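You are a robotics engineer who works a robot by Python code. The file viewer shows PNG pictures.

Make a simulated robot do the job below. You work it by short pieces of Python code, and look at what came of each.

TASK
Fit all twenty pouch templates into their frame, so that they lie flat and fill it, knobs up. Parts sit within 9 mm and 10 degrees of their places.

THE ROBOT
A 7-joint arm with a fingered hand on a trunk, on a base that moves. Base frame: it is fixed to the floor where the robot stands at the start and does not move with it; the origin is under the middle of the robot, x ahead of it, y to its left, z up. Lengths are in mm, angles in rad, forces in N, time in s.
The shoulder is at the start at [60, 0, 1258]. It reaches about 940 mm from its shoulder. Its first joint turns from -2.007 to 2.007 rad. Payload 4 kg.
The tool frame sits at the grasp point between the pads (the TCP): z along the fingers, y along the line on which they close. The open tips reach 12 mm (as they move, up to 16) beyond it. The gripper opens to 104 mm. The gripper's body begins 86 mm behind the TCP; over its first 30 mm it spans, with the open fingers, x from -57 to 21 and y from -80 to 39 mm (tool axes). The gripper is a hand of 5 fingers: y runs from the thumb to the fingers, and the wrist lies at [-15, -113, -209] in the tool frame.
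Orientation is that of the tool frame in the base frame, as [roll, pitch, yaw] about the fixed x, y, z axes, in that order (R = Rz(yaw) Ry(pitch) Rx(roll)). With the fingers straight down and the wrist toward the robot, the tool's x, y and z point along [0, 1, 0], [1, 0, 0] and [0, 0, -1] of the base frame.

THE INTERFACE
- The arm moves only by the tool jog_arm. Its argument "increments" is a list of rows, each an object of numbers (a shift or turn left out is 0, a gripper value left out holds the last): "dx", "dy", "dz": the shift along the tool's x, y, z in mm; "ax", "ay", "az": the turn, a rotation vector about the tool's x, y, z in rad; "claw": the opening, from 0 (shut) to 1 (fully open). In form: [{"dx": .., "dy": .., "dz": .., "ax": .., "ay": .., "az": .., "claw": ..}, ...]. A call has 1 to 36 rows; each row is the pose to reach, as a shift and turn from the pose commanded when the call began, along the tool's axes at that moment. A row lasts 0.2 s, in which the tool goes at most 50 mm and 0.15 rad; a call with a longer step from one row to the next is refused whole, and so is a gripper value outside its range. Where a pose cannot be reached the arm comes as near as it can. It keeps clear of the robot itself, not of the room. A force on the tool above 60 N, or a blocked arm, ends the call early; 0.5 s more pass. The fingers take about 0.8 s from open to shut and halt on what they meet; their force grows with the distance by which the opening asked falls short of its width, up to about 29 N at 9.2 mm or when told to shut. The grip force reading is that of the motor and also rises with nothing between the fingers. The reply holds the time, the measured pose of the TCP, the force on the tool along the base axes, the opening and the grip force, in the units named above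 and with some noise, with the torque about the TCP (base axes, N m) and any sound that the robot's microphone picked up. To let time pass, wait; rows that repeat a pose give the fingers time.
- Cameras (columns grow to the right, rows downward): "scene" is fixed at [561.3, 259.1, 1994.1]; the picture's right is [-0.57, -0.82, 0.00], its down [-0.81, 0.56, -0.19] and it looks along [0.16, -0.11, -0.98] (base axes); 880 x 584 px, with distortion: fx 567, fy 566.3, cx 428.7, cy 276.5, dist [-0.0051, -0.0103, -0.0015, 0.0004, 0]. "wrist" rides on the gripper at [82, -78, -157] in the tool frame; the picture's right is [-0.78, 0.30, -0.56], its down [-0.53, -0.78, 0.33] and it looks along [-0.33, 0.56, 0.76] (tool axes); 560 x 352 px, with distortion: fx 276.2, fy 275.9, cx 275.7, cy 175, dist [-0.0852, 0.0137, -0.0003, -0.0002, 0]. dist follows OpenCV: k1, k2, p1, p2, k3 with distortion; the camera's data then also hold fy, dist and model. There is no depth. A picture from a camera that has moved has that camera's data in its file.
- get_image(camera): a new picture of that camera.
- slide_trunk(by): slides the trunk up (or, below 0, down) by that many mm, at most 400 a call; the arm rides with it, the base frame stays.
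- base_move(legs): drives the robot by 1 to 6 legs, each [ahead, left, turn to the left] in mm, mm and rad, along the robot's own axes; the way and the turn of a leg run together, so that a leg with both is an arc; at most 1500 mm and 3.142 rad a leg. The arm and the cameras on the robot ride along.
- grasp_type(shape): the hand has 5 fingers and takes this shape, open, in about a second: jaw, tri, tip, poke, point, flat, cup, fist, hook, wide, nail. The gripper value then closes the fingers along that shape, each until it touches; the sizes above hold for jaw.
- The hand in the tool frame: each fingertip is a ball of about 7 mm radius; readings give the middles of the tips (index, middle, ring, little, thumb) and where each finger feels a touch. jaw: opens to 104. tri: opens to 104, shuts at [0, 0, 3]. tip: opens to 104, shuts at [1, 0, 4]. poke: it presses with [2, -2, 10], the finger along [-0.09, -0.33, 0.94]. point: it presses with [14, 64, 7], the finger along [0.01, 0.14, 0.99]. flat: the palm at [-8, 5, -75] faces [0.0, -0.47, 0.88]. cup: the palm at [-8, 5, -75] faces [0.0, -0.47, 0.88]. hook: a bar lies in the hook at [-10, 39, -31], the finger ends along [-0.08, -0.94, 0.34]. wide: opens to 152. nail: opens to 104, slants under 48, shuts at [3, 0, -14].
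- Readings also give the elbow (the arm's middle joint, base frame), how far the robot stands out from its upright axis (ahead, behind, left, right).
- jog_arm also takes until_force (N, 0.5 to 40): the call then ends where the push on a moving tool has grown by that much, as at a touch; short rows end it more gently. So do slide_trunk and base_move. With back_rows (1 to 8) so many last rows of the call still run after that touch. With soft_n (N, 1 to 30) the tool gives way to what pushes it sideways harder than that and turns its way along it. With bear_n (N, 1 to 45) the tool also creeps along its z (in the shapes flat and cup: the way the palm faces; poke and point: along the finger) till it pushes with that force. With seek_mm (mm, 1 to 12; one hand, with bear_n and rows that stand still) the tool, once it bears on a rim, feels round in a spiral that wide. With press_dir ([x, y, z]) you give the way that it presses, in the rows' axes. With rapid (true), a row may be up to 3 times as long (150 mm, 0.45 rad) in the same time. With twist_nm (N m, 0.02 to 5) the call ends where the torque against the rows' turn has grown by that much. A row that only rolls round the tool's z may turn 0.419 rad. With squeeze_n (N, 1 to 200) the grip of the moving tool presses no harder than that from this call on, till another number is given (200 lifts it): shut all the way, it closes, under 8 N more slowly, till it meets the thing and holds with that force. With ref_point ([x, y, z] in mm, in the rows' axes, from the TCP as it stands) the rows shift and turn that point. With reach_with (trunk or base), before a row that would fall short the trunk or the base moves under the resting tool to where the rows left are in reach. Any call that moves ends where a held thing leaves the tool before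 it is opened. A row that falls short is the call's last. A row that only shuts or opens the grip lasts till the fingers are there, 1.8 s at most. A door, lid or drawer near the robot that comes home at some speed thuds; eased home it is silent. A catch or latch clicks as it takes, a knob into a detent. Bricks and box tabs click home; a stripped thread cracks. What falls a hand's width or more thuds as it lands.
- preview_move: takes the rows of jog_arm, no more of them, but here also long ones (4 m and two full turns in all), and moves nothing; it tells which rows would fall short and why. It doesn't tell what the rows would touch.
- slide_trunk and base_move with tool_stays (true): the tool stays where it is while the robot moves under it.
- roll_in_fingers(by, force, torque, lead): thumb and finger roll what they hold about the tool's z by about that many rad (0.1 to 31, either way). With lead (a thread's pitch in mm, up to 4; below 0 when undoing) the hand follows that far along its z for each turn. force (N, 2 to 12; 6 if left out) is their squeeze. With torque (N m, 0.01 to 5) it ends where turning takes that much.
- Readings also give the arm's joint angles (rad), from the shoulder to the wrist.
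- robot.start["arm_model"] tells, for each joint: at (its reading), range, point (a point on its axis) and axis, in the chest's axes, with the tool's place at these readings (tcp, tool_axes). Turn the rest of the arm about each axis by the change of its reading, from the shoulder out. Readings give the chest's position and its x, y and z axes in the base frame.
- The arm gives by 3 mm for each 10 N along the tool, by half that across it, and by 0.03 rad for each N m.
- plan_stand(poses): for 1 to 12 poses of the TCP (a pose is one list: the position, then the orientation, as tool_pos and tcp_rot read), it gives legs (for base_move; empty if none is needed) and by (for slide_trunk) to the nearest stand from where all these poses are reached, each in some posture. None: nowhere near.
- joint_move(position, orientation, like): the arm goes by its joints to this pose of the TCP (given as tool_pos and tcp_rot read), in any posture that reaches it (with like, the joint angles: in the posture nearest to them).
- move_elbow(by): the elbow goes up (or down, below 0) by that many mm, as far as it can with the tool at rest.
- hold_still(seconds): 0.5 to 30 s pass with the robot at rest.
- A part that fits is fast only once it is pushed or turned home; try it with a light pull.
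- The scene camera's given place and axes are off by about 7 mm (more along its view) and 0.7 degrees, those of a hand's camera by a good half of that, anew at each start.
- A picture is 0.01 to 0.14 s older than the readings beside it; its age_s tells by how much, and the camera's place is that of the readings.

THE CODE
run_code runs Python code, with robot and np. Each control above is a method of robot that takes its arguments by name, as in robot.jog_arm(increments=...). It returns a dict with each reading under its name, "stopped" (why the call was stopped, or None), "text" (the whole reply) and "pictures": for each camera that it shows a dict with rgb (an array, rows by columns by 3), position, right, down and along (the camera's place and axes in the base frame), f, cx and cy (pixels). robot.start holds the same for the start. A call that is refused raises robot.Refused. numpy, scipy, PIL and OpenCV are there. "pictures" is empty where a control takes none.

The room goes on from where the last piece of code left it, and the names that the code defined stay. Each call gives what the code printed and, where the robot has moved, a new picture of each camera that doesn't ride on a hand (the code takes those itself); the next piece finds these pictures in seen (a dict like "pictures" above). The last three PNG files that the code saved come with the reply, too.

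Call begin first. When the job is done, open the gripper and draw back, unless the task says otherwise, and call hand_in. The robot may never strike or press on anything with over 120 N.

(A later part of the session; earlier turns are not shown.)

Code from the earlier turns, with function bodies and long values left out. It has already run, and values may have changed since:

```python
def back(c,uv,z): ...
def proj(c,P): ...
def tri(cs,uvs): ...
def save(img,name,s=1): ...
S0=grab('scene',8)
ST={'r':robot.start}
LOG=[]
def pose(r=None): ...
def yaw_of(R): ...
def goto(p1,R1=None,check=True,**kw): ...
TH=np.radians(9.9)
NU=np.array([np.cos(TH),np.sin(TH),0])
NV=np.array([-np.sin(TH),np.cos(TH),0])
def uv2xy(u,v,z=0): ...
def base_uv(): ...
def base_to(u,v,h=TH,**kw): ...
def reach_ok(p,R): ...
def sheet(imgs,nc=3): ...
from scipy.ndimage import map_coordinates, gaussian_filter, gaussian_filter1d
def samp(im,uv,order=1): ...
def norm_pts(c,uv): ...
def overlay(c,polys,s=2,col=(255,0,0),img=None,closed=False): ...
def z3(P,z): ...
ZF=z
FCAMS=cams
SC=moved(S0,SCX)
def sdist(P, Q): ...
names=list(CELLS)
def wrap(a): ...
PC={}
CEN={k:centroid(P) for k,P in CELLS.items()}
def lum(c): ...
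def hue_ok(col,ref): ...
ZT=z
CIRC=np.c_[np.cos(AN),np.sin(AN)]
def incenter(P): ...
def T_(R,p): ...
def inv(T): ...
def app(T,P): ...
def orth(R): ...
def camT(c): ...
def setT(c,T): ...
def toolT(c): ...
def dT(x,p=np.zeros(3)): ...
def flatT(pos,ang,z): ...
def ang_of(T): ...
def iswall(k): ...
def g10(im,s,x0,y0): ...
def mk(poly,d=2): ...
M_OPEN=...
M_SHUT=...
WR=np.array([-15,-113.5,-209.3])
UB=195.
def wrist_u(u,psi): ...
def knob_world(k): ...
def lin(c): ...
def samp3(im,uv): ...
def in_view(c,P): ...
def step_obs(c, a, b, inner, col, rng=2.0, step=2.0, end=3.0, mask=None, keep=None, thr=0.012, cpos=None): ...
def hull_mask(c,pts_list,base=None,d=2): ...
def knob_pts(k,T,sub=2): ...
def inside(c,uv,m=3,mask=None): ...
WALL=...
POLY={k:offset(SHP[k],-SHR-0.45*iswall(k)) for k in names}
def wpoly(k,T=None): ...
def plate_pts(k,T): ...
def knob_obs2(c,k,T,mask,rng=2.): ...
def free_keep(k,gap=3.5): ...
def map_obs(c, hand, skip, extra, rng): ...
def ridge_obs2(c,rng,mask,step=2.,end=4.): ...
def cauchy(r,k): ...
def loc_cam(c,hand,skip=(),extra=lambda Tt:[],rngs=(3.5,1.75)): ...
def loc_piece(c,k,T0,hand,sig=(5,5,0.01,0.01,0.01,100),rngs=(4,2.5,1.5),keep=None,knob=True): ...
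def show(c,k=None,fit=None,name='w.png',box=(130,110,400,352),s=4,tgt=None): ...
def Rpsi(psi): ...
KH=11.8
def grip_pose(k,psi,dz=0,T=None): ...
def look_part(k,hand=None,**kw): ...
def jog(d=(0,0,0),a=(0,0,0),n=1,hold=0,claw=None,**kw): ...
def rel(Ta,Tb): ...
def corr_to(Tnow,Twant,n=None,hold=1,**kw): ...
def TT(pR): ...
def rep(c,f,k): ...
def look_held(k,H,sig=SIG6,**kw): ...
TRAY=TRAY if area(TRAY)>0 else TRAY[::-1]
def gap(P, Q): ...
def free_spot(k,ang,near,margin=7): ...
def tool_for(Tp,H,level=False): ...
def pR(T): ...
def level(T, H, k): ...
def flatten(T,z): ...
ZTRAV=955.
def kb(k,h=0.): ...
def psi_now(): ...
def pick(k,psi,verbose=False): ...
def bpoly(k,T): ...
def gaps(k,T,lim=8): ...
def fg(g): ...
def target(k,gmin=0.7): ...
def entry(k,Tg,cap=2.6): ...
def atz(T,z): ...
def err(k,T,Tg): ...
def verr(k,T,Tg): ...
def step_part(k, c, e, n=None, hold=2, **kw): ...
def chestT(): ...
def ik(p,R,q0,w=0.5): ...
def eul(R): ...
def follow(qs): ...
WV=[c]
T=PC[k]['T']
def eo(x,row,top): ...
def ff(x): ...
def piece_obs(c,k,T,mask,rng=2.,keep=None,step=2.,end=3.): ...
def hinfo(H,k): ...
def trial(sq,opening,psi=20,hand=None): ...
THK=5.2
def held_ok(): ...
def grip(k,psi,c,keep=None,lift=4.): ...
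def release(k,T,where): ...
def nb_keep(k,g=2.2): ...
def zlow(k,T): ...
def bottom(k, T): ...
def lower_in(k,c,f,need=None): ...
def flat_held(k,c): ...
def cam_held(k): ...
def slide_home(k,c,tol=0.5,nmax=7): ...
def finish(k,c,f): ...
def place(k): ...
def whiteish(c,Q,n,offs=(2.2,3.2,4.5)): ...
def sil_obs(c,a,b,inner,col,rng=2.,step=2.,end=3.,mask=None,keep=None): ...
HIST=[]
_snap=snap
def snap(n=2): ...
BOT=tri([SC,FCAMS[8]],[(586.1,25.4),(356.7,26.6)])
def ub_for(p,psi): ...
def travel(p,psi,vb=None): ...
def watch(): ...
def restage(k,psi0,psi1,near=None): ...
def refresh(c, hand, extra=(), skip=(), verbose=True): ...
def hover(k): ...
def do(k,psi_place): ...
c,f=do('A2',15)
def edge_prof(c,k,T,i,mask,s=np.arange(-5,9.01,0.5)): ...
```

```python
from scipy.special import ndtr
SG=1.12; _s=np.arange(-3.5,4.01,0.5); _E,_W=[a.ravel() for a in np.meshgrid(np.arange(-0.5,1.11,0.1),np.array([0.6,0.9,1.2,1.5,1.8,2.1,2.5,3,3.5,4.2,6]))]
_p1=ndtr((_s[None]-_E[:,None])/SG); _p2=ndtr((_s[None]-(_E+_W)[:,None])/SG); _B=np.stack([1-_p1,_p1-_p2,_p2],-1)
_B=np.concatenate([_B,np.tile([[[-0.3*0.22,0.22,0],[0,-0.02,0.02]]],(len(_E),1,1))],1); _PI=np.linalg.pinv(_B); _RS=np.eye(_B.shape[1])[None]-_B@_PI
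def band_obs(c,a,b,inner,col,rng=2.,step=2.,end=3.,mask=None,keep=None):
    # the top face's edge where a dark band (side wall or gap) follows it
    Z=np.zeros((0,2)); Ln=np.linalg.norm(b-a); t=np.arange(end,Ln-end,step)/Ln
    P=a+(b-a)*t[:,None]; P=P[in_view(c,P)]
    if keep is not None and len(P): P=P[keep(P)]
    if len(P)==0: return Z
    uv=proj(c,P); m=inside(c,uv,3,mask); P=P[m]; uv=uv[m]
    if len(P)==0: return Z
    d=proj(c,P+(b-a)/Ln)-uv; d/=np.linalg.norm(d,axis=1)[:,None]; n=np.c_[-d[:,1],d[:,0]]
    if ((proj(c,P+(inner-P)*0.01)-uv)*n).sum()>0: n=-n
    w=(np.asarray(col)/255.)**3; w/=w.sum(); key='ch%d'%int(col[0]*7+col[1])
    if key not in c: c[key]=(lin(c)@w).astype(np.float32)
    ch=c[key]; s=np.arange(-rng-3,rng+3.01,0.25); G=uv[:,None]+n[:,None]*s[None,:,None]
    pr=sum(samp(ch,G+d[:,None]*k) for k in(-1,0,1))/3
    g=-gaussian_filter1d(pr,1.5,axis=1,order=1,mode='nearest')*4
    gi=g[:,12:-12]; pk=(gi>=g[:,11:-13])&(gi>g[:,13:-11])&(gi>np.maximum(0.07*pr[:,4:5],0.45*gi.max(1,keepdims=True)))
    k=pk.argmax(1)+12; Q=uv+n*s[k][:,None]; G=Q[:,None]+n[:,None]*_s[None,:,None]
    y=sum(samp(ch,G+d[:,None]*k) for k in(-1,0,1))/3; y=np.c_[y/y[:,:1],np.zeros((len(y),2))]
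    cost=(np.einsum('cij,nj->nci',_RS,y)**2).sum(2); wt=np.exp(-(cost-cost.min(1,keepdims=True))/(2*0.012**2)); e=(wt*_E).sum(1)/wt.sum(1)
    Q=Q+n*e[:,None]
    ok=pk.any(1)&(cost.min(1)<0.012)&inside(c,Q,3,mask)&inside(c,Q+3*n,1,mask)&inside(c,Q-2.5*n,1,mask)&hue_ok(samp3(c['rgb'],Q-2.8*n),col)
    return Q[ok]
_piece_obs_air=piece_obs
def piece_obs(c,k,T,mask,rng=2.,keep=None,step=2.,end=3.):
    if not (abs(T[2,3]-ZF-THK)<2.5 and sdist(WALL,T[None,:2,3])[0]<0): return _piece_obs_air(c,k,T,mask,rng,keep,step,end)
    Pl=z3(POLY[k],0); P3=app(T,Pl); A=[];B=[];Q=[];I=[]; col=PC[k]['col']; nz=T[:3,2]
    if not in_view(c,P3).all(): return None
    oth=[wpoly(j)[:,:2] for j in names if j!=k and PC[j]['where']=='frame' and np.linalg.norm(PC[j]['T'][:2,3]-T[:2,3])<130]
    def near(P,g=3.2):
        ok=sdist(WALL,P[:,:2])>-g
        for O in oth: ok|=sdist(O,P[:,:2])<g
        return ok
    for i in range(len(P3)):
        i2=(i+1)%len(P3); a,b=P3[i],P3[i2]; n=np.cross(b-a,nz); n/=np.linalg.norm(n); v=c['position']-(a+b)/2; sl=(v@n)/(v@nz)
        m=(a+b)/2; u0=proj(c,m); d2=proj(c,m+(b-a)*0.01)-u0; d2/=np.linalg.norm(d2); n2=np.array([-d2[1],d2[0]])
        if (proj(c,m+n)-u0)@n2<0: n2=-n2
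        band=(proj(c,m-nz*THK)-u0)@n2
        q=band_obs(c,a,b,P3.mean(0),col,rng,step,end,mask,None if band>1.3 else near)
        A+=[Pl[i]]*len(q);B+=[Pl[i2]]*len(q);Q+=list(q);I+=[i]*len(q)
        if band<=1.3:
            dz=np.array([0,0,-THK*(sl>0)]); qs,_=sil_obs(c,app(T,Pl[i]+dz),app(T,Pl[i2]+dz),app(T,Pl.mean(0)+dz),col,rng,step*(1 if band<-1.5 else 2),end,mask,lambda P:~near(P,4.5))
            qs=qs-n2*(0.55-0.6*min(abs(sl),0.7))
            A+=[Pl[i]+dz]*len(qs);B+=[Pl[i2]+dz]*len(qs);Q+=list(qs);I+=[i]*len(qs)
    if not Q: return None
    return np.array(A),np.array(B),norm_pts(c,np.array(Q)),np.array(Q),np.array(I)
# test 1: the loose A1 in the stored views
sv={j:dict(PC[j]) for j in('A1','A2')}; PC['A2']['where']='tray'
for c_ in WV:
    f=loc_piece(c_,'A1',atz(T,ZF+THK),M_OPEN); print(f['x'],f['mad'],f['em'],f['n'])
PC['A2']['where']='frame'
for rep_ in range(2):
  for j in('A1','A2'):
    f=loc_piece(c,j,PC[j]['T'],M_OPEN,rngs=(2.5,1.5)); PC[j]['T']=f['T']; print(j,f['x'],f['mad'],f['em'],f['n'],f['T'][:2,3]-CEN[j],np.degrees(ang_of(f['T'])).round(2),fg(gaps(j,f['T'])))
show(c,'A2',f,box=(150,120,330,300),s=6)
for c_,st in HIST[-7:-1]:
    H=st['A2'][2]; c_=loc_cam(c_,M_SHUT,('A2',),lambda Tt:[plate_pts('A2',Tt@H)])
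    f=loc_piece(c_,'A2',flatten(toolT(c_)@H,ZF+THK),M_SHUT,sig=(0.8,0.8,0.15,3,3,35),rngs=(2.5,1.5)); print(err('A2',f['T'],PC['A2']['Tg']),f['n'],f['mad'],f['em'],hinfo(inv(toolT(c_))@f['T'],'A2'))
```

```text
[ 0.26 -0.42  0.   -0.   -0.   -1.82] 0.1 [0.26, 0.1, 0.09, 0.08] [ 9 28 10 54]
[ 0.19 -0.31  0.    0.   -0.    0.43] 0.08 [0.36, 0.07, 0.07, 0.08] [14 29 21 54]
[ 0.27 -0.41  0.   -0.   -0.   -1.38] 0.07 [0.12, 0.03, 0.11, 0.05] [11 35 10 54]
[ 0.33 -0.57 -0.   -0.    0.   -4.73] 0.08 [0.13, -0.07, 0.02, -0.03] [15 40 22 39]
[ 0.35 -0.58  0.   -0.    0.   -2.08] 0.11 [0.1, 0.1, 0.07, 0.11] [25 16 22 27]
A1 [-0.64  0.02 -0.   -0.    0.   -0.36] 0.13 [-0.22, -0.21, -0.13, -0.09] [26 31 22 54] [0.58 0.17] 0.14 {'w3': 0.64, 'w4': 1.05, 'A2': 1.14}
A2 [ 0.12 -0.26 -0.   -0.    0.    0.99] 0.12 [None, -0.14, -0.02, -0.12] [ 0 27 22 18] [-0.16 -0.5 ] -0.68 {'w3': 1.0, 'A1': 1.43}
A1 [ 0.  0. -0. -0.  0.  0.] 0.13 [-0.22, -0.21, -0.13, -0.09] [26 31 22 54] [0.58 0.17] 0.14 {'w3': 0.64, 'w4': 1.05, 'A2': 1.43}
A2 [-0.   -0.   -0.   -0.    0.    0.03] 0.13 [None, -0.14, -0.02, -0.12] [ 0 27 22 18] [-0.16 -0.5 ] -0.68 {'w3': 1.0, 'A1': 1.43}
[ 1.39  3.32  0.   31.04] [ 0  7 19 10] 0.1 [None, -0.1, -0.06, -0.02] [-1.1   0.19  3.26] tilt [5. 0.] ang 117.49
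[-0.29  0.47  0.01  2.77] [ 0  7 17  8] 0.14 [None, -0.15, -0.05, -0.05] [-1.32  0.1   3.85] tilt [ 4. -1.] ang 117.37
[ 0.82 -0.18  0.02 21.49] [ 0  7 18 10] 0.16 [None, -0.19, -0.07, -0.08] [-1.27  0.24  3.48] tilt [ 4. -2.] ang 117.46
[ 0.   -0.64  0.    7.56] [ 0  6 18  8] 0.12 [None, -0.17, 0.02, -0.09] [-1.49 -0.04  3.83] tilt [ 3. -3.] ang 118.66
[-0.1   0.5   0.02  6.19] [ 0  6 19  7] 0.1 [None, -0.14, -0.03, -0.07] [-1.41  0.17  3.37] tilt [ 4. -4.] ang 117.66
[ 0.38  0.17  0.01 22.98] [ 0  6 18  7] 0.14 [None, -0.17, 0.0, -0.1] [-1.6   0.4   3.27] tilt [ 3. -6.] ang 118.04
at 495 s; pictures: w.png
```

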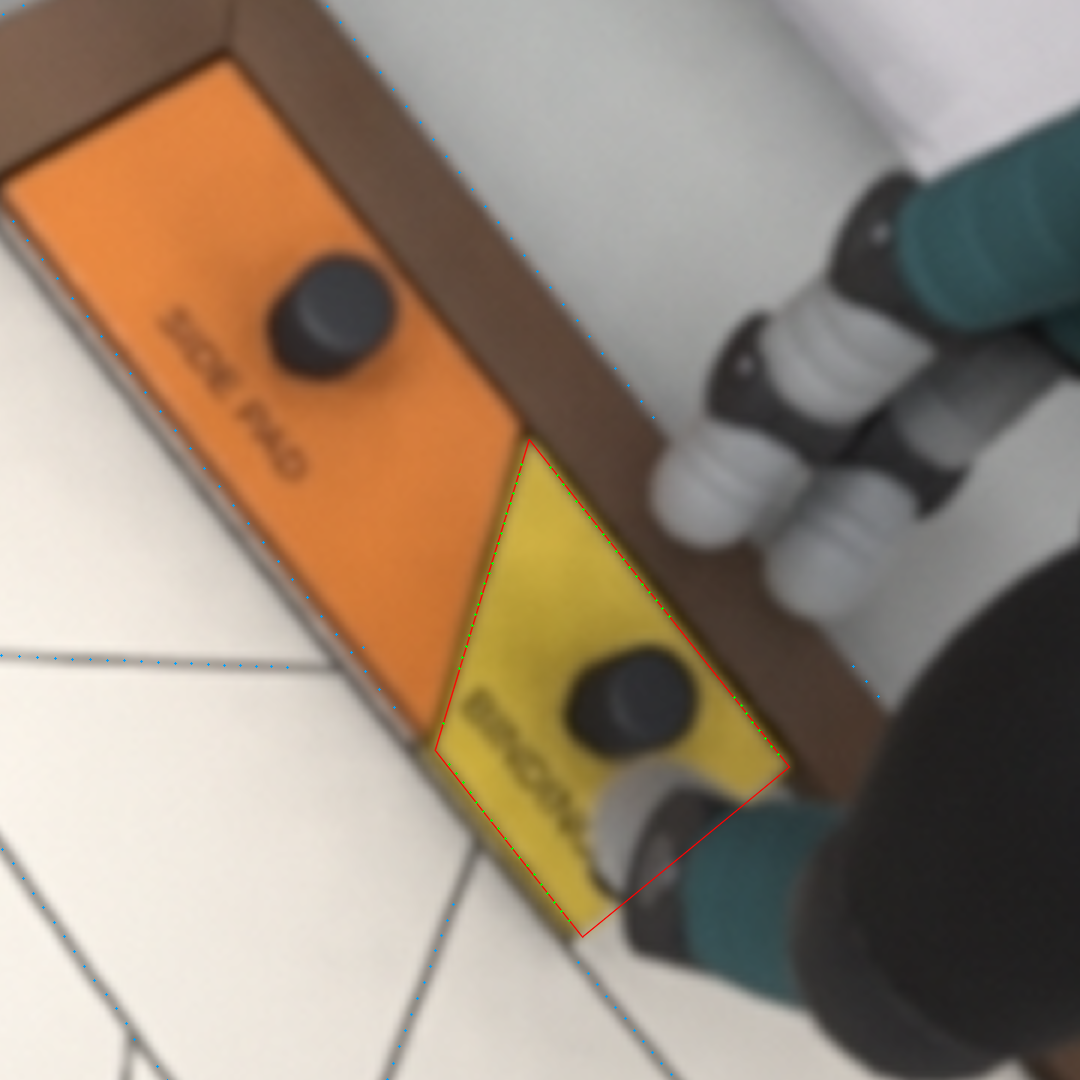

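```python
def nb_keep(k,g=0): return None
def free_keep(k,gap=0): return None
k='A5'; p,R=grip_pose(k,62); travel(p,62); goto(p+[0,0,24],R,vmax=15); print(ST['r']['joint angles'],ST['r']['elbow'],base_uv())
c,f=look_part(k); print(f['x'],f['n'],f['mad'])
im=show(c,k,f,None,box=(0,0,560,352),s=4)
ring=[z3(knob_world(k)[:2]+r_*CIRC,ZT+6) for r_ in(27,)]
overlay(c,ring,4,(0,255,255),im,True); save(im[400:1408,500:1700],'w.png')
```

```text
[0.265, 1.237, 0.665, 0.691, -0.035, 1.014, -1.175] [594.8, -62.3, 1198.5] (np.float64(197.07206592255625), np.float64(-79.46572111933327), 0.172)
[ 0.01  0.07 -0.   -0.    0.   -2.52] [ 0  7 12 27 12] 0.1
at 504 s; pictures: scene, w.png
```

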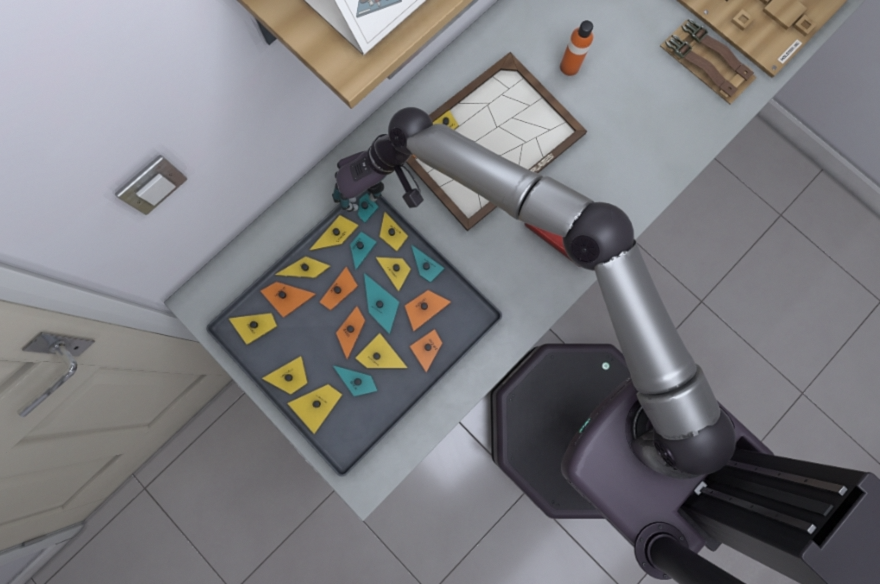

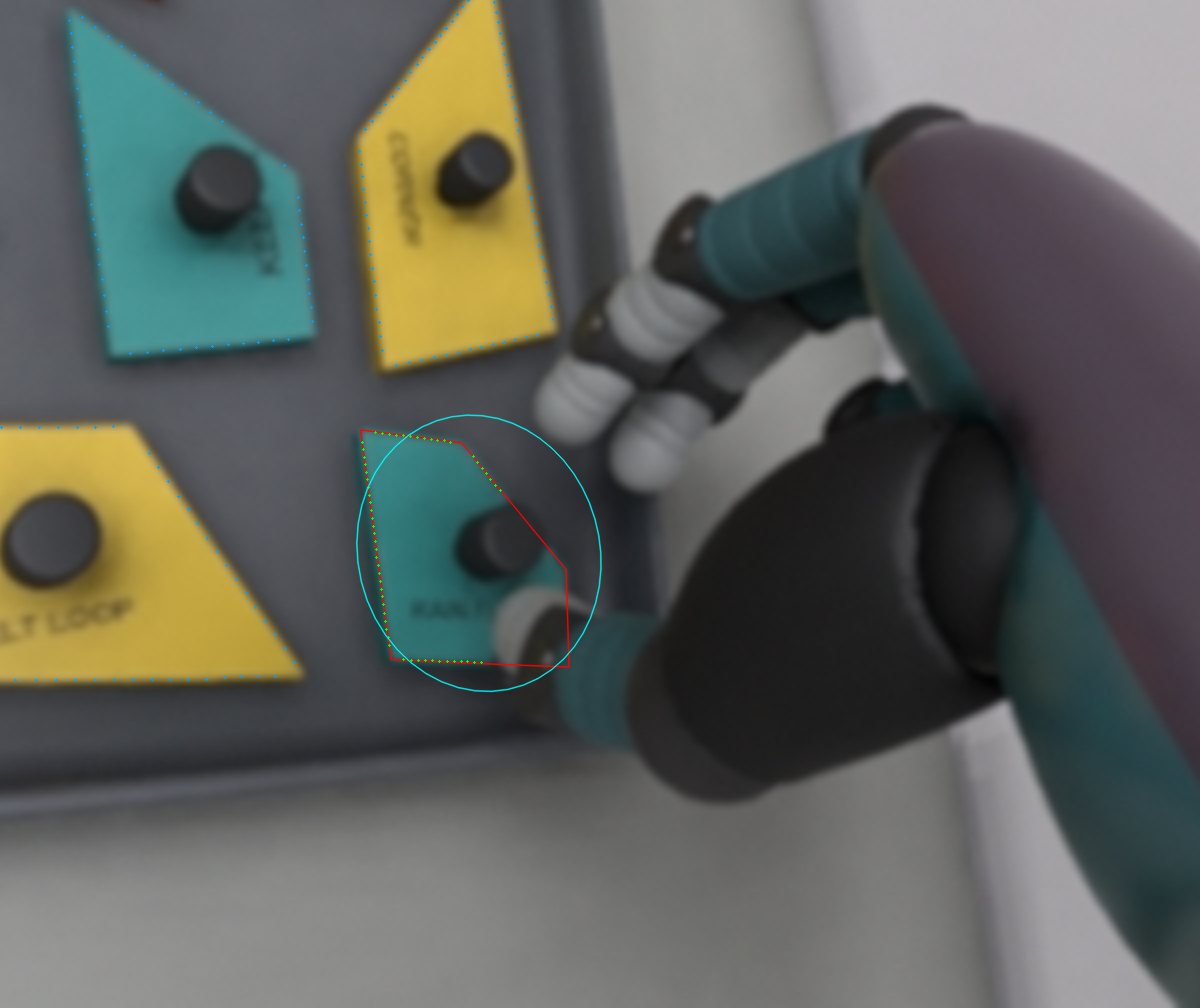

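```python
PC[k]['T']=f['T']; grip(k,62,c); c,f=place(k); print(ST['r']['joint angles'],ST['r']['elbow'],base_uv())
```

```text
picked A5 w 5.1 ff 3.8 [-0.45  1.82  2.76] tilt [-11.  -8.] ang 73.17 turned -31 n [ 0  0 11 27  5] mad 0.08
  refreshed {}
target A5 psi -27 [0.4  0.04] 0.00 deg {'w1': 1.25, 'w2': 1.06, 'w3': 0.82} entry [-1.88  1.18] {'w1': 2.59, 'w2': 3.25, 'w3': 2.58}
  hover [-0.9 -0.2  0.  27.6] dz -23.2 gap 0.96 n [ 0  0  9 21  7] mad 0.06 tilt [-20. -11.] (327, 0.05)
  hover [-0.   0.4  0.   4.4] dz -0.7 gap 2.23 n [ 0  0 10 23  0] mad 0.05 tilt [-19.  -7.] (243, 0.05)
  down: left 0.2 F [-0.4, -0.3, 1.4] stopped
  slide [  2.8   0.1   0.  -46. ] verr 4.10 n [ 0  0  0 26  2] mad 0.13 F [-0.4, -0.3, 1.4]
  slide [ 1.1  0.3 -0.   4.6] verr 1.24 n [ 0  0 11 27  4] mad 0.1 F [-0.1, -0.6, -0.1]
  slide [0.5 0.4 0.  8.1] verr 0.79 n [ 0  0 11 26  1] mad 0.08 F [0.3, -0.4, 0.3]
  slide [ 0.1 -0.1  0.   6.9] verr 0.36 n [ 0  0 10 27  4] mad 0.1 F [-0.4, -0.3, 0.3]
placed A5 release shift [ -0.    0.3  -0.  -11.4] off cell [0.28 0.47] -1.05 deg verr 0.98 {'w1': 1.71, 'w2': 1.12, 'w3': 0.48} n [ 0  7 12 27  6] mad 0.12
[-0.169, 0.962, -0.384, 1.154, 0.026, 0.478, 0.494] [585.5, -226.5, 1286.1] (np.float64(192.97606470555425), np.float64(-368.1603569788004), 0.176)
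at 532 s; pictures: scene, A5.png
```

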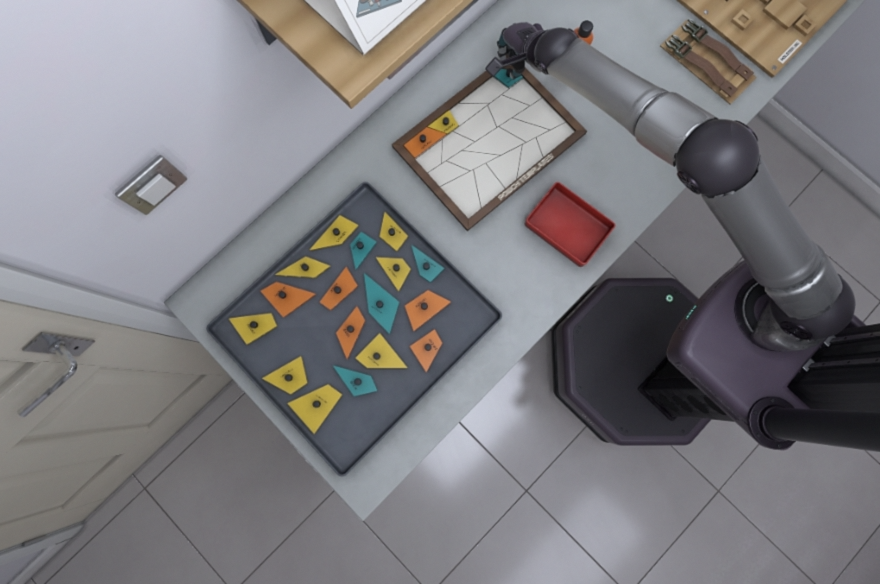

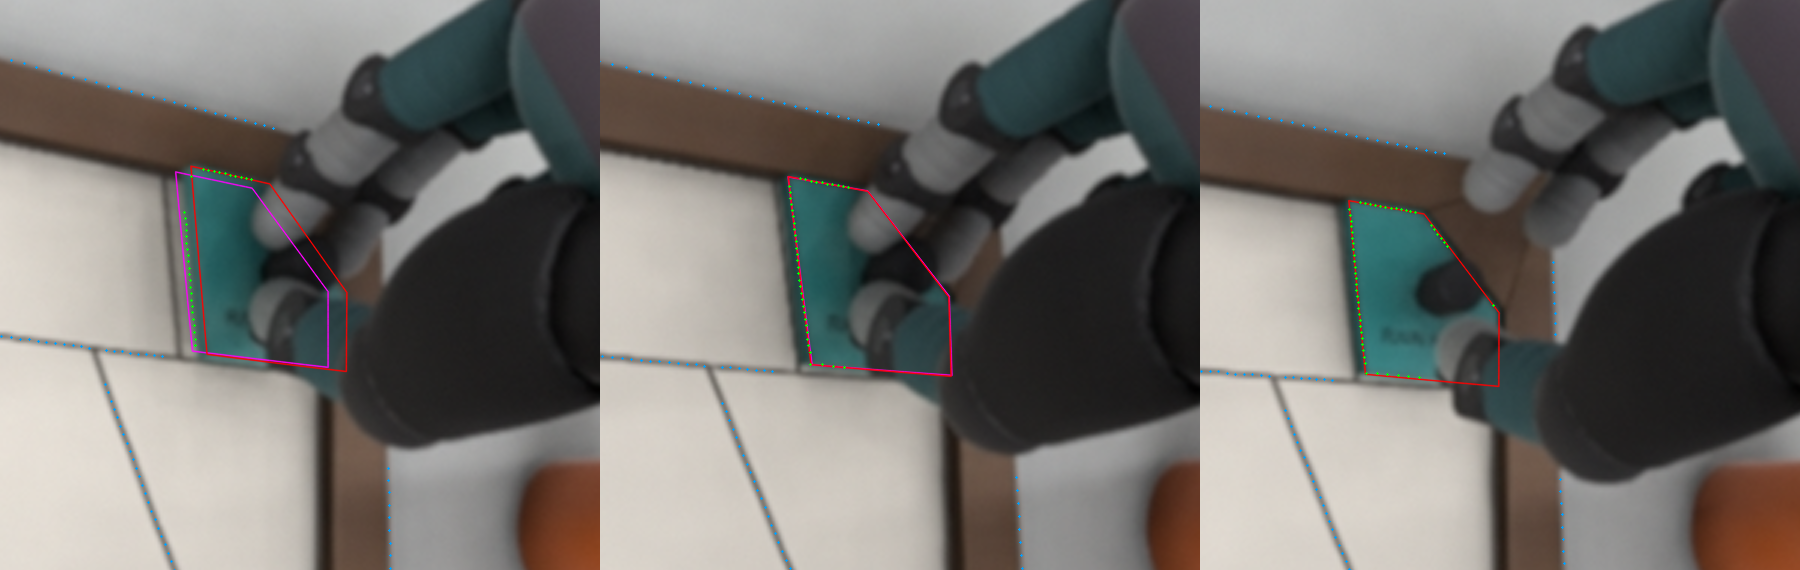

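```python
c,f=do('A4',20)
c,f=do('A3',-30)
```

```text
picked A4 w 7.8 ff 4.0 [-1.71  2.07  3.54] tilt [-6. 28.] ang 121.78 turned -32 n [ 7 24 41 29] mad 0.06
  refreshed {'A1': 0.39, 'A2': 0.46, 'A5': 0.57}
target A4 psi 22 [0.4  0.04] 0.00 deg {'w3': 0.84, 'A5': 0.73} entry [-1.87  1.42] {'w3': 2.58, 'A5': 2.59}
  hover [-2.1 -0.4  0.  25.2] dz -27.1 gap -1.13 n [ 0 22 38 23] mad 0.13 tilt [-3.  3.] (646, 0.06)
  hover [  0.4   4.3   0.  -23.4] dz -0.4 gap -2.07 n [ 7 23 81 40] mad 0.09 tilt [-14.   8.] (554, 0.05)
  hover [-0.1  0.5  0.   1.4] dz 2.0 gap 2.14 n [ 8 23 79 54] mad 0.15 tilt [-26.  24.] (537, 0.05)
  hover [-0.3 -0.3  0.  -4.4] dz -0.3 gap 2.14 n [ 8 23 78 46] mad 0.09 tilt [-32.  16.] (544, 0.05)
  down: left -0.8 F [0.7, 0.2, 1.3] stopped
  slide [ 1.7 -3.2 -0.  11.8] verr 4.07 n [ 0 20 38 31] mad 0.12 F [0.7, 0.2, 1.3]
  slide [ 0.7 -0.3 -0.1  0.8] verr 0.81 n [ 8 20 38 31] mad 0.14 F [0.1, 1.3, 0.8]
  slide [0.2 0.2 0.  2.1] verr 0.39 n [ 8 20 38 27] mad 0.09 F [-0.7, 0.4, 1.6]
placed A4 release shift [ 0.3 -0.5 -0.   1.5] off cell [ 0.48 -0.64] -0.03 deg verr 0.69 {'w3': 0.79, 'A5': 0.07} n [ 6 48 37 32] mad 0.1
picked A3 w 6.0 ff 3.5 [-1.62  0.59  2.74] tilt [-2.  8.] ang 72.19 turned -42 n [ 0  9 24 14] mad 0.06
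  refreshed {'A1': 0.58, 'A2': 0.47}
target A3 psi -28 [0.4  0.04] 0.00 deg {'w3': 0.95, 'A2': 0.75, 'A4': 1.98} entry [-1.86 -1.66] {'w3': 2.96, 'A2': 2.57, 'A4': 2.58}
  hover [ -4.6   0.4   0.  -41.6] dz -26.3 gap -3.68 n [ 0  7 17 16] mad 0.09 tilt [6. 7.] (367, 0.08)
  hover [ 0.2 -0.1  0.  22.7] dz 0.6 gap 2.55 n [ 0  7 12 22] mad 0.17 tilt [4. 6.] (333, 0.07)
  down: left -0.6 F [-0.1, -0.1, 0.3] stopped
  slide [ 2.1  1.   0.  22.8] verr 3.41 n [ 0  9 24  7] mad 0.09 F [-0.1, -0.1, 0.3]
  slide [ 1.4  0.3 -0.  11.4] verr 2.07 n [ 0  9 23  7] mad 0.16 F [-0.6, -0.1, 0.3]
  slide [ -0.1   0.9  -0.  -29.6] verr 2.18 n [ 0  9 22  0] mad 0.09 F [0.7, -0.1, 0.7]
  slide [ 0.   0.1  0.  -5. ] verr 0.32 n [ 0  9 24  5] mad 0.15 F [-0.4, -0.8, 0.7]
placed A3 release shift [ -0.1  -0.   -0.  -12.3] off cell [ 0.27 -0.05] -0.42 deg verr 0.51 {'w3': 0.9, 'A2': 0.98, 'A4': 1.98} n [16 14 24  5] mad 0.09
at 609 s; pictures: scene, A4.png, A3.png
```

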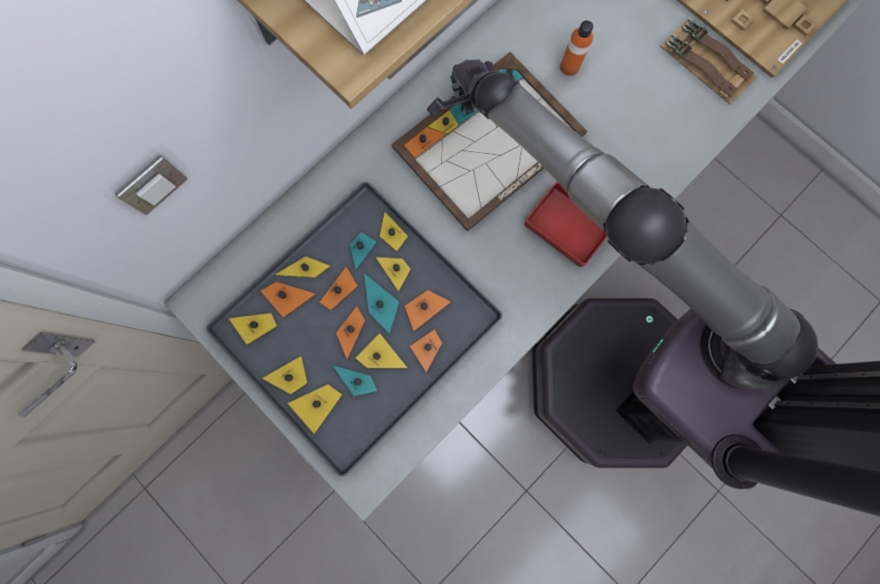

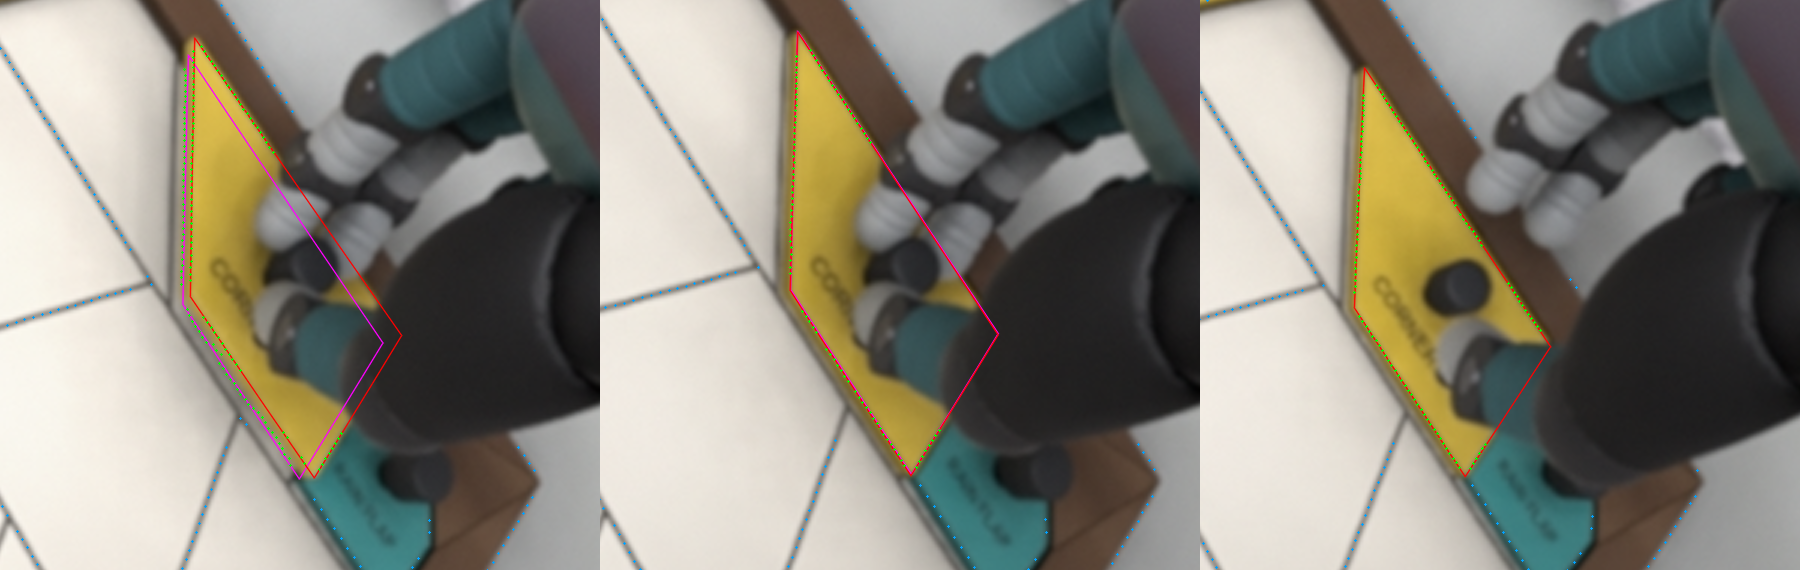

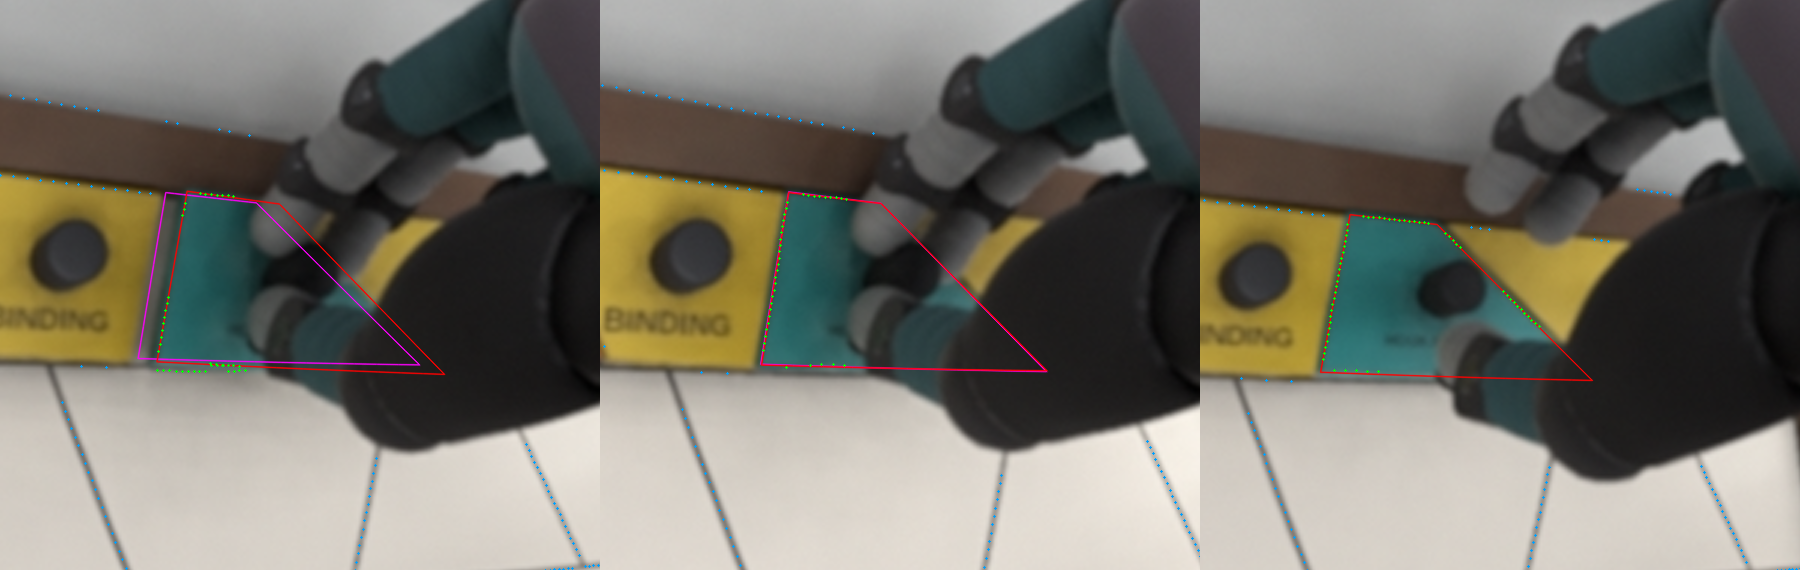

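```python
ims=[]
for i,(c_,st) in enumerate(HIST):
    if st['A4'][1]=='hand':
        H=st['A4'][2]
        print(i,c_['kin'][:3,3],'yaw %.0f'%(1e3*yaw_of(c_['kin'][:3,:3])),hinfo(H,'A4') if H is not None else None)
        if H is not None and c_['kin'][1,3]<0 and len(ims)<3:
            Hn=HIST[i+1][1]['A4'][2]; im=overlay(c_,[wpoly('A4',c_['kin']@Hn)],3,closed=True); ims.append(im[140*3:330*3,170*3:370*3])
save(sheet(ims,3),'w.png')
for r in LOG[-62:-36]: print(r['time'],r['tool_pos'],'%.1f'%(1e3*yaw_of(pose(r)[1])),r['robot x, y, heading'],r['joint angles'])
```

```text
20 [927.11 238.73 890.17] yaw 714 None
21 [1003.85 -201.55  925.98] yaw 554 [-1.71  2.07  3.54] tilt [-6. 28.] ang 121.78
22 [1001.72 -203.17  899.28] yaw 576 [1.19 3.84 3.39] tilt [-0.  0.] ang 123.17
23 [1002.31 -198.85  897.86] yaw 558 [-1.67  1.36  3.04] tilt [10. -8.] ang 121.71
24 [1002.45 -196.75  901.  ] yaw 558 [-1.96  1.4   3.37] tilt [ 30. -12.] ang 122.12
25 [1002.5  -197.57  889.51] yaw 559 [-1.98  1.11  3.34] tilt [ 26. -21.] ang 121.80
26 [1004.03 -200.75  889.43] yaw 568 [-1.25  1.67  2.47] tilt [-4. -4.] ang 122.73
27 [1004.5  -201.26  889.09] yaw 568 [-1.25  1.63  2.61] tilt [-3. -4.] ang 122.61
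503.7 [943.8, 159.4, 910.4] 1257.2 [207.8, -44.4, 0.172] [0.265, 1.237, 0.665, 0.691, -0.035, 1.014, -1.175]
505.6 [941.5, 158.8, 887.3] 1257.2 [207.8, -44.4, 0.172] [0.269, 1.267, 0.663, 0.712, -0.035, 0.972, -1.196]
507.3 [941.4, 158.8, 887.4] 1257.2 [207.8, -44.4, 0.172] [0.271, 1.267, 0.663, 0.712, -0.035, 0.972, -1.196]
508.8 [941.4, 158.9, 887.5] 1257.2 [207.8, -44.4, 0.172] [0.269, 1.267, 0.663, 0.712, -0.035, 0.972, -1.196]
509.6 [940.9, 159.2, 889.9] 1257.2 [207.8, -44.4, 0.172] [0.269, 1.262, 0.663, 0.71, -0.033, 0.977, -1.192]
511.3 [941.7, 160.0, 955.1] 1257.2 [207.8, -44.4, 0.172] [0.258, 1.176, 0.661, 0.672, -0.026, 1.079, -1.14]
515.3 [891.2, 14.6, 954.3] -297.8 [207.8, -44.4, 0.172] [-0.232, 0.721, -0.419, 1.466, -0.009, 0.407, 0.469]
517.7 [939.4, -272.8, 955.5] -293.8 [253.3, -329.1, 0.176] [-0.232, 0.717, -0.417, 1.471, -0.009, 0.4, 0.469]
519.2 [1009.9, -259.8, 956.2] -291.8 [253.4, -329.5, 0.176] [-0.161, 0.894, -0.377, 1.138, 0.021, 0.552, 0.463]
520.8 [1007.8, -257.4, 922.8] -291.8 [253.4, -329.5, 0.176] [-0.171, 0.937, -0.38, 1.168, 0.023, 0.483, 0.483]
522.4 [1006.1, -258.8, 900.5] -268.8 [253.4, -329.5, 0.176] [-0.159, 0.967, -0.363, 1.182, 0.023, 0.435, 0.464]
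525.7 [1006.8, -258.9, 889.5] -269.8 [253.4, -329.5, 0.176] [-0.155, 0.984, -0.361, 1.182, 0.024, 0.419, 0.468]
527.1 [1009.6, -259.5, 891.0] -308.8 [253.4, -329.5, 0.176] [-0.176, 0.997, -0.393, 1.164, 0.03, 0.438, 0.517]
527.7 [1009.3, -258.7, 890.7] -308.8 [253.4, -329.5, 0.176] [-0.176, 0.998, -0.393, 1.162, 0.03, 0.44, 0.517]
528.3 [1010.1, -258.3, 891.0] -298.8 [253.4, -329.5, 0.176] [-0.171, 0.998, -0.386, 1.161, 0.03, 0.436, 0.506]
530.2 [1010.4, -258.2, 890.7] -298.8 [253.4, -329.5, 0.176] [-0.171, 1.0, -0.386, 1.159, 0.03, 0.438, 0.506]
531.8 [1010.4, -258.5, 912.6] -298.8 [253.4, -329.5, 0.176] [-0.169, 0.962, -0.384, 1.154, 0.026, 0.478, 0.494]
533.2 [1010.2, -257.0, 954.3] -298.8 [253.4, -329.5, 0.176] [-0.171, 0.899, -0.386, 1.133, 0.021, 0.557, 0.476]
536.3 [920.2, -163.6, 955.6] 716.2 [253.4, -329.5, 0.176] [0.353, 0.775, 0.487, 1.393, 0.052, 0.489, -0.663]
539.1 [853.4, 219.4, 956.5] 715.2 [186.0, 53.0, 0.178] [0.351, 0.775, 0.487, 1.393, 0.052, 0.489, -0.663]
540.6 [927.1, 238.7, 956.6] 715.2 [185.9, 53.3, 0.178] [0.232, 0.969, 0.428, 1.011, 0.012, 0.656, -0.625]
542.1 [928.0, 236.8, 906.3] 715.2 [185.9, 53.3, 0.178] [0.239, 1.038, 0.431, 1.033, 0.009, 0.569, -0.658]
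543.8 [927.6, 237.7, 886.0] 715.2 [185.9, 53.3, 0.178] [0.239, 1.073, 0.433, 1.04, 0.007, 0.532, -0.672]
544.3 [927.1, 238.9, 885.8] 715.2 [185.9, 53.3, 0.178] [0.239, 1.07, 0.431, 1.044, 0.007, 0.532, -0.67]
546.2 [927.8, 239.4, 885.5] 715.2 [185.9, 53.3, 0.178] [0.239, 1.07, 0.431, 1.04, 0.007, 0.534, -0.67]
547.7 [927.8, 239.4, 885.5] 715.2 [185.9, 53.3, 0.178] [0.239, 1.07, 0.431, 1.04, 0.007, 0.534, -0.67]
at 609 s; pictures: w.png
```

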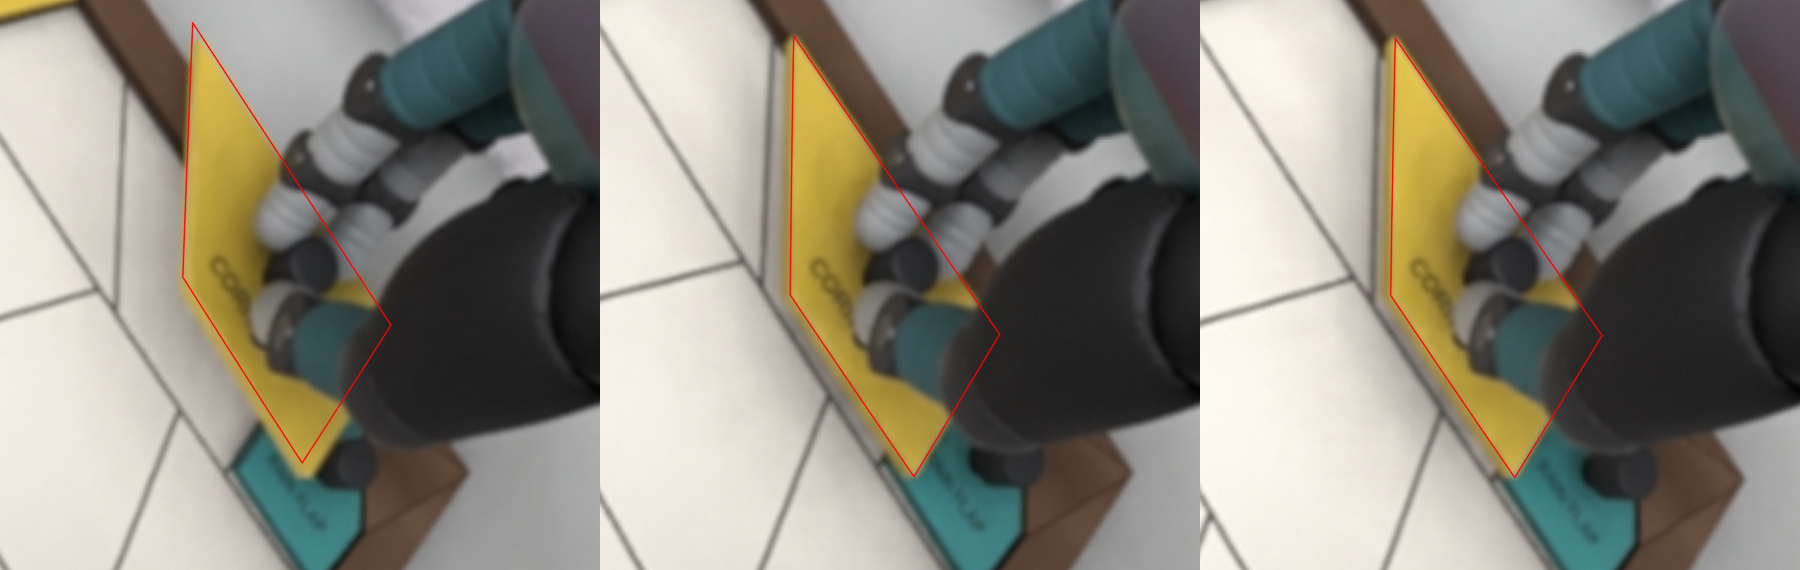

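```python
def _piece_obs_air(c,k,T,mask,rng=2.,keep=None,step=2.,end=3.):
    Pl=z3(POLY[k],0); P3=app(T,Pl); A=[];B=[];Q=[];I=[]; col=PC[k]['col']; nz=T[:3,2]
    ontray=sdist(TRAY,P3[:,:2]).max()<10 and T[2,3]<ZT+45
    for i in range(len(P3)):
        i2=(i+1)%len(P3); a,b=P3[i],P3[i2]; n=np.cross(b-a,nz); n/=np.linalg.norm(n); v=c['position']-(a+b)/2; sl=(v@n)/(v@nz)
        q=step_obs(c,a,b,P3.mean(0),col,rng,step,end,mask,keep)
        if not ontray and in_view(c,P3).all():
            m=(a+b)/2; u0=proj(c,m); d2=proj(c,m+(b-a)*0.01)-u0; d2/=np.linalg.norm(d2); n2=np.array([-d2[1],d2[0]])
            if (proj(c,m+n)-u0)@n2<0: n2=-n2
            band=max(0,(proj(c,m-nz*THK)-u0)@n2)
            if len(q):
                white=whiteish(c,q+n2*band,n2); fall=samp(lum(c),q-2*n2)-samp(lum(c),q+1.5*n2)
                side=hue_ok(samp3(c['rgb'],q+n2*band*0.55),col)
                q=q[((band<0.7)&~white)|((band>2.5)&side&(fall>18))]
            dz=np.array([0,0,-THK*(sl>0)]); qs,_=sil_obs(c,app(T,Pl[i]+dz),app(T,Pl[i2]+dz),app(T,Pl.mean(0)+dz),col,rng,step,end,mask,keep)
            qs=qs-n2*(0.55-0.6*min(abs(sl),0.7))*0.6
            A+=[Pl[i]+dz]*len(qs);B+=[Pl[i2]+dz]*len(qs);Q+=list(qs);I+=[i]*len(qs)
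        A+=[Pl[i]]*len(q);B+=[Pl[i2]]*len(q);Q+=list(q);I+=[i]*len(q)
    if not Q: return None
    return np.array(A),np.array(B),norm_pts(c,np.array(Q)),np.array(Q),np.array(I)
def hover(k):
    H=PC[k]['H']; Tg=target(k); Tt=level(Tg,H,k); psi=np.degrees(wrap(yaw_of(Tt[:3,:3])-TH))
    travel(Tt[:3,3],psi); goto(Tt[:3,3]+[0,0,34],Tt[:3,:3],vmax=15); assert held_ok(),ST['r']['text']
    c,f=look_held(k,H,sig=(0.5,0.5,0.3,15,15,60),rngs=(2.5,1.5)); H1=inv(toolT(c))@f['T']
    if np.linalg.norm(app(H1,kb(k,KH))-app(H,kb(k,KH)))>1.8: print('  doubtful fit',hinfo(H1,k)); f['T']=toolT(c)@H
    else: PC[k]['H']=H1
    refresh(c,M_SHUT,[plate_pts(k,f['T'])])
    Tg=target(k); Te=entry(k,Tg); PC[k]['Tg']=Tg; PC[k]['Te']=Te
    print('target',k,'psi %.0f'%psi,Tg[:2,3]-CEN[k],'%.2f deg'%np.degrees(ang_of(Tg)),fg(gaps(k,Tg)),'entry',Te[:2,3]-Tg[:2,3],fg(gaps(k,Te)))
    return c,f
c,f=restage('B1',-50,50); c,f=do('B1',15)
c,f=do('B5',-15)
```

```text
picked B1 w 5.0 ff 4.3 [-0.09  2.18  2.75] tilt [3. 4.] ang -146.58 turned 6 n [18 16  0  0] mad 0.08
restaged B1 [874.11 214.27] ang -65.2 0.09 [33 25 17 20]
picked B1 w 2.9 ff 4.0 [-0.63  1.41  3.86] tilt [ 7. 12.] ang 115.72 turned -11 n [ 0  3 15 11] mad 0.24
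  refreshed {}
target B1 psi 16 [1.   0.09] 0.00 deg {'w4': 1.17, 'A1': 0.81} entry [-1.68 -1.55] {'w4': 2.56, 'A1': 2.58}
  hover [ -2.7  -1.4   0.  -55.5] dz -24.6 gap -2.61 n [ 1  4  8 20] mad 0.07 tilt [ 7. 10.] (270, 0.09)
  hover [ 0.5 -0.2  0.  34.3] dz -1.0 gap 1.74 n [ 2  3  0 20] mad 0.08 tilt [10.  7.] (200, 0.09)
  down: left -0.3 F [0.2, 0.3, 0.0] stopped
  slide [ 2.3  1.9  0.  78. ] verr 6.79 n [ 1  2 12 20] mad 0.1 F [0.2, 0.3, 0.0]
  slide [ 0.6  0.1  0.  14.3] verr 1.31 n [ 1  1 23 20] mad 0.08 F [-0.3, -0.9, 1.4]
  slide [ 0.3  0.3  0.  -4. ] verr 0.56 n [ 1  2 23 19] mad 0.09 F [-0.2, 0.6, -0.8]
  slide [-0.6 -0.1  0.  -5.9] verr 0.85 n [ 1  2 23 20] mad 0.09 F [-0.2, -0.4, -0.3]
  slide [ 0.2 -0.   0.  -6.5] verr 0.40 n [ 1  2 23 20] mad 0.1 F [0.4, -0.6, 1.6]
placed B1 release shift [-0.  -0.3 -0.  -2.1] off cell [ 0.76 -0.22] 0.25 deg verr 0.53 {'w4': 1.37, 'A1': 0.88} n [ 0 27 23 18] mad 0.12
picked B5 w 4.2 ff 3.6 [-1.5   1.11  3.55] tilt [-3.  6.] ang 85.77 turned -15 n [ 0 18 40 18] mad 0.08
  refreshed {'A2': 0.55, 'A3': 0.66, 'A4': 0.2}
target B5 psi -14 [1.   0.09] 0.00 deg {'w1': 1.29, 'A4': 1.01, 'A5': 1.01} entry [-1.66  1.15] {'w1': 2.59, 'A4': 2.6, 'A5': 2.6}
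  hover [-2.7  0.9  0.   7.6] dz -24.8 gap -0.31 n [ 0  9 28  7] mad 0.12 tilt [ 4. -2.] (534, 0.07)
  hover [-0.3 -0.9  0.  -2.7] dz -0.6 gap 2.18 n [ 0 18 35  0] mad 0.07 tilt [2. 3.] (487, 0.07)
  down: left -0.3 F [-1.0, 0.3, 0.3] stopped
  slide [ 1.9 -1.8 -0.  -0.3] verr 2.58 n [ 0 15 37 18] mad 0.17 F [-1.0, 0.3, 0.3]
  slide [  0.3  -0.9   0.  -12. ] verr 1.40 n [ 0 19 37 18] mad 0.1 F [0.8, 0.6, -0.4]
  slide [-0.2  0.5  0.  -5.4] verr 0.69 n [ 0 18 37  8] mad 0.13 F [-1.0, 0.3, 0.9]
  slide [-0.2 -0.1  0.  -1.9] verr 0.29 n [ 0 18 38  7] mad 0.15 F [-0.3, 0.0, 0.9]
placed B5 release shift [ -0.1   0.1  -0.  -11.1] off cell [1.07 0.28] -0.53 deg verr 0.52 {'w1': 1.25, 'A4': 0.61, 'A5': 1.12} n [16 24 37  6] mad 0.14
at 706 s; pictures: scene, B1.png, B5.png
```

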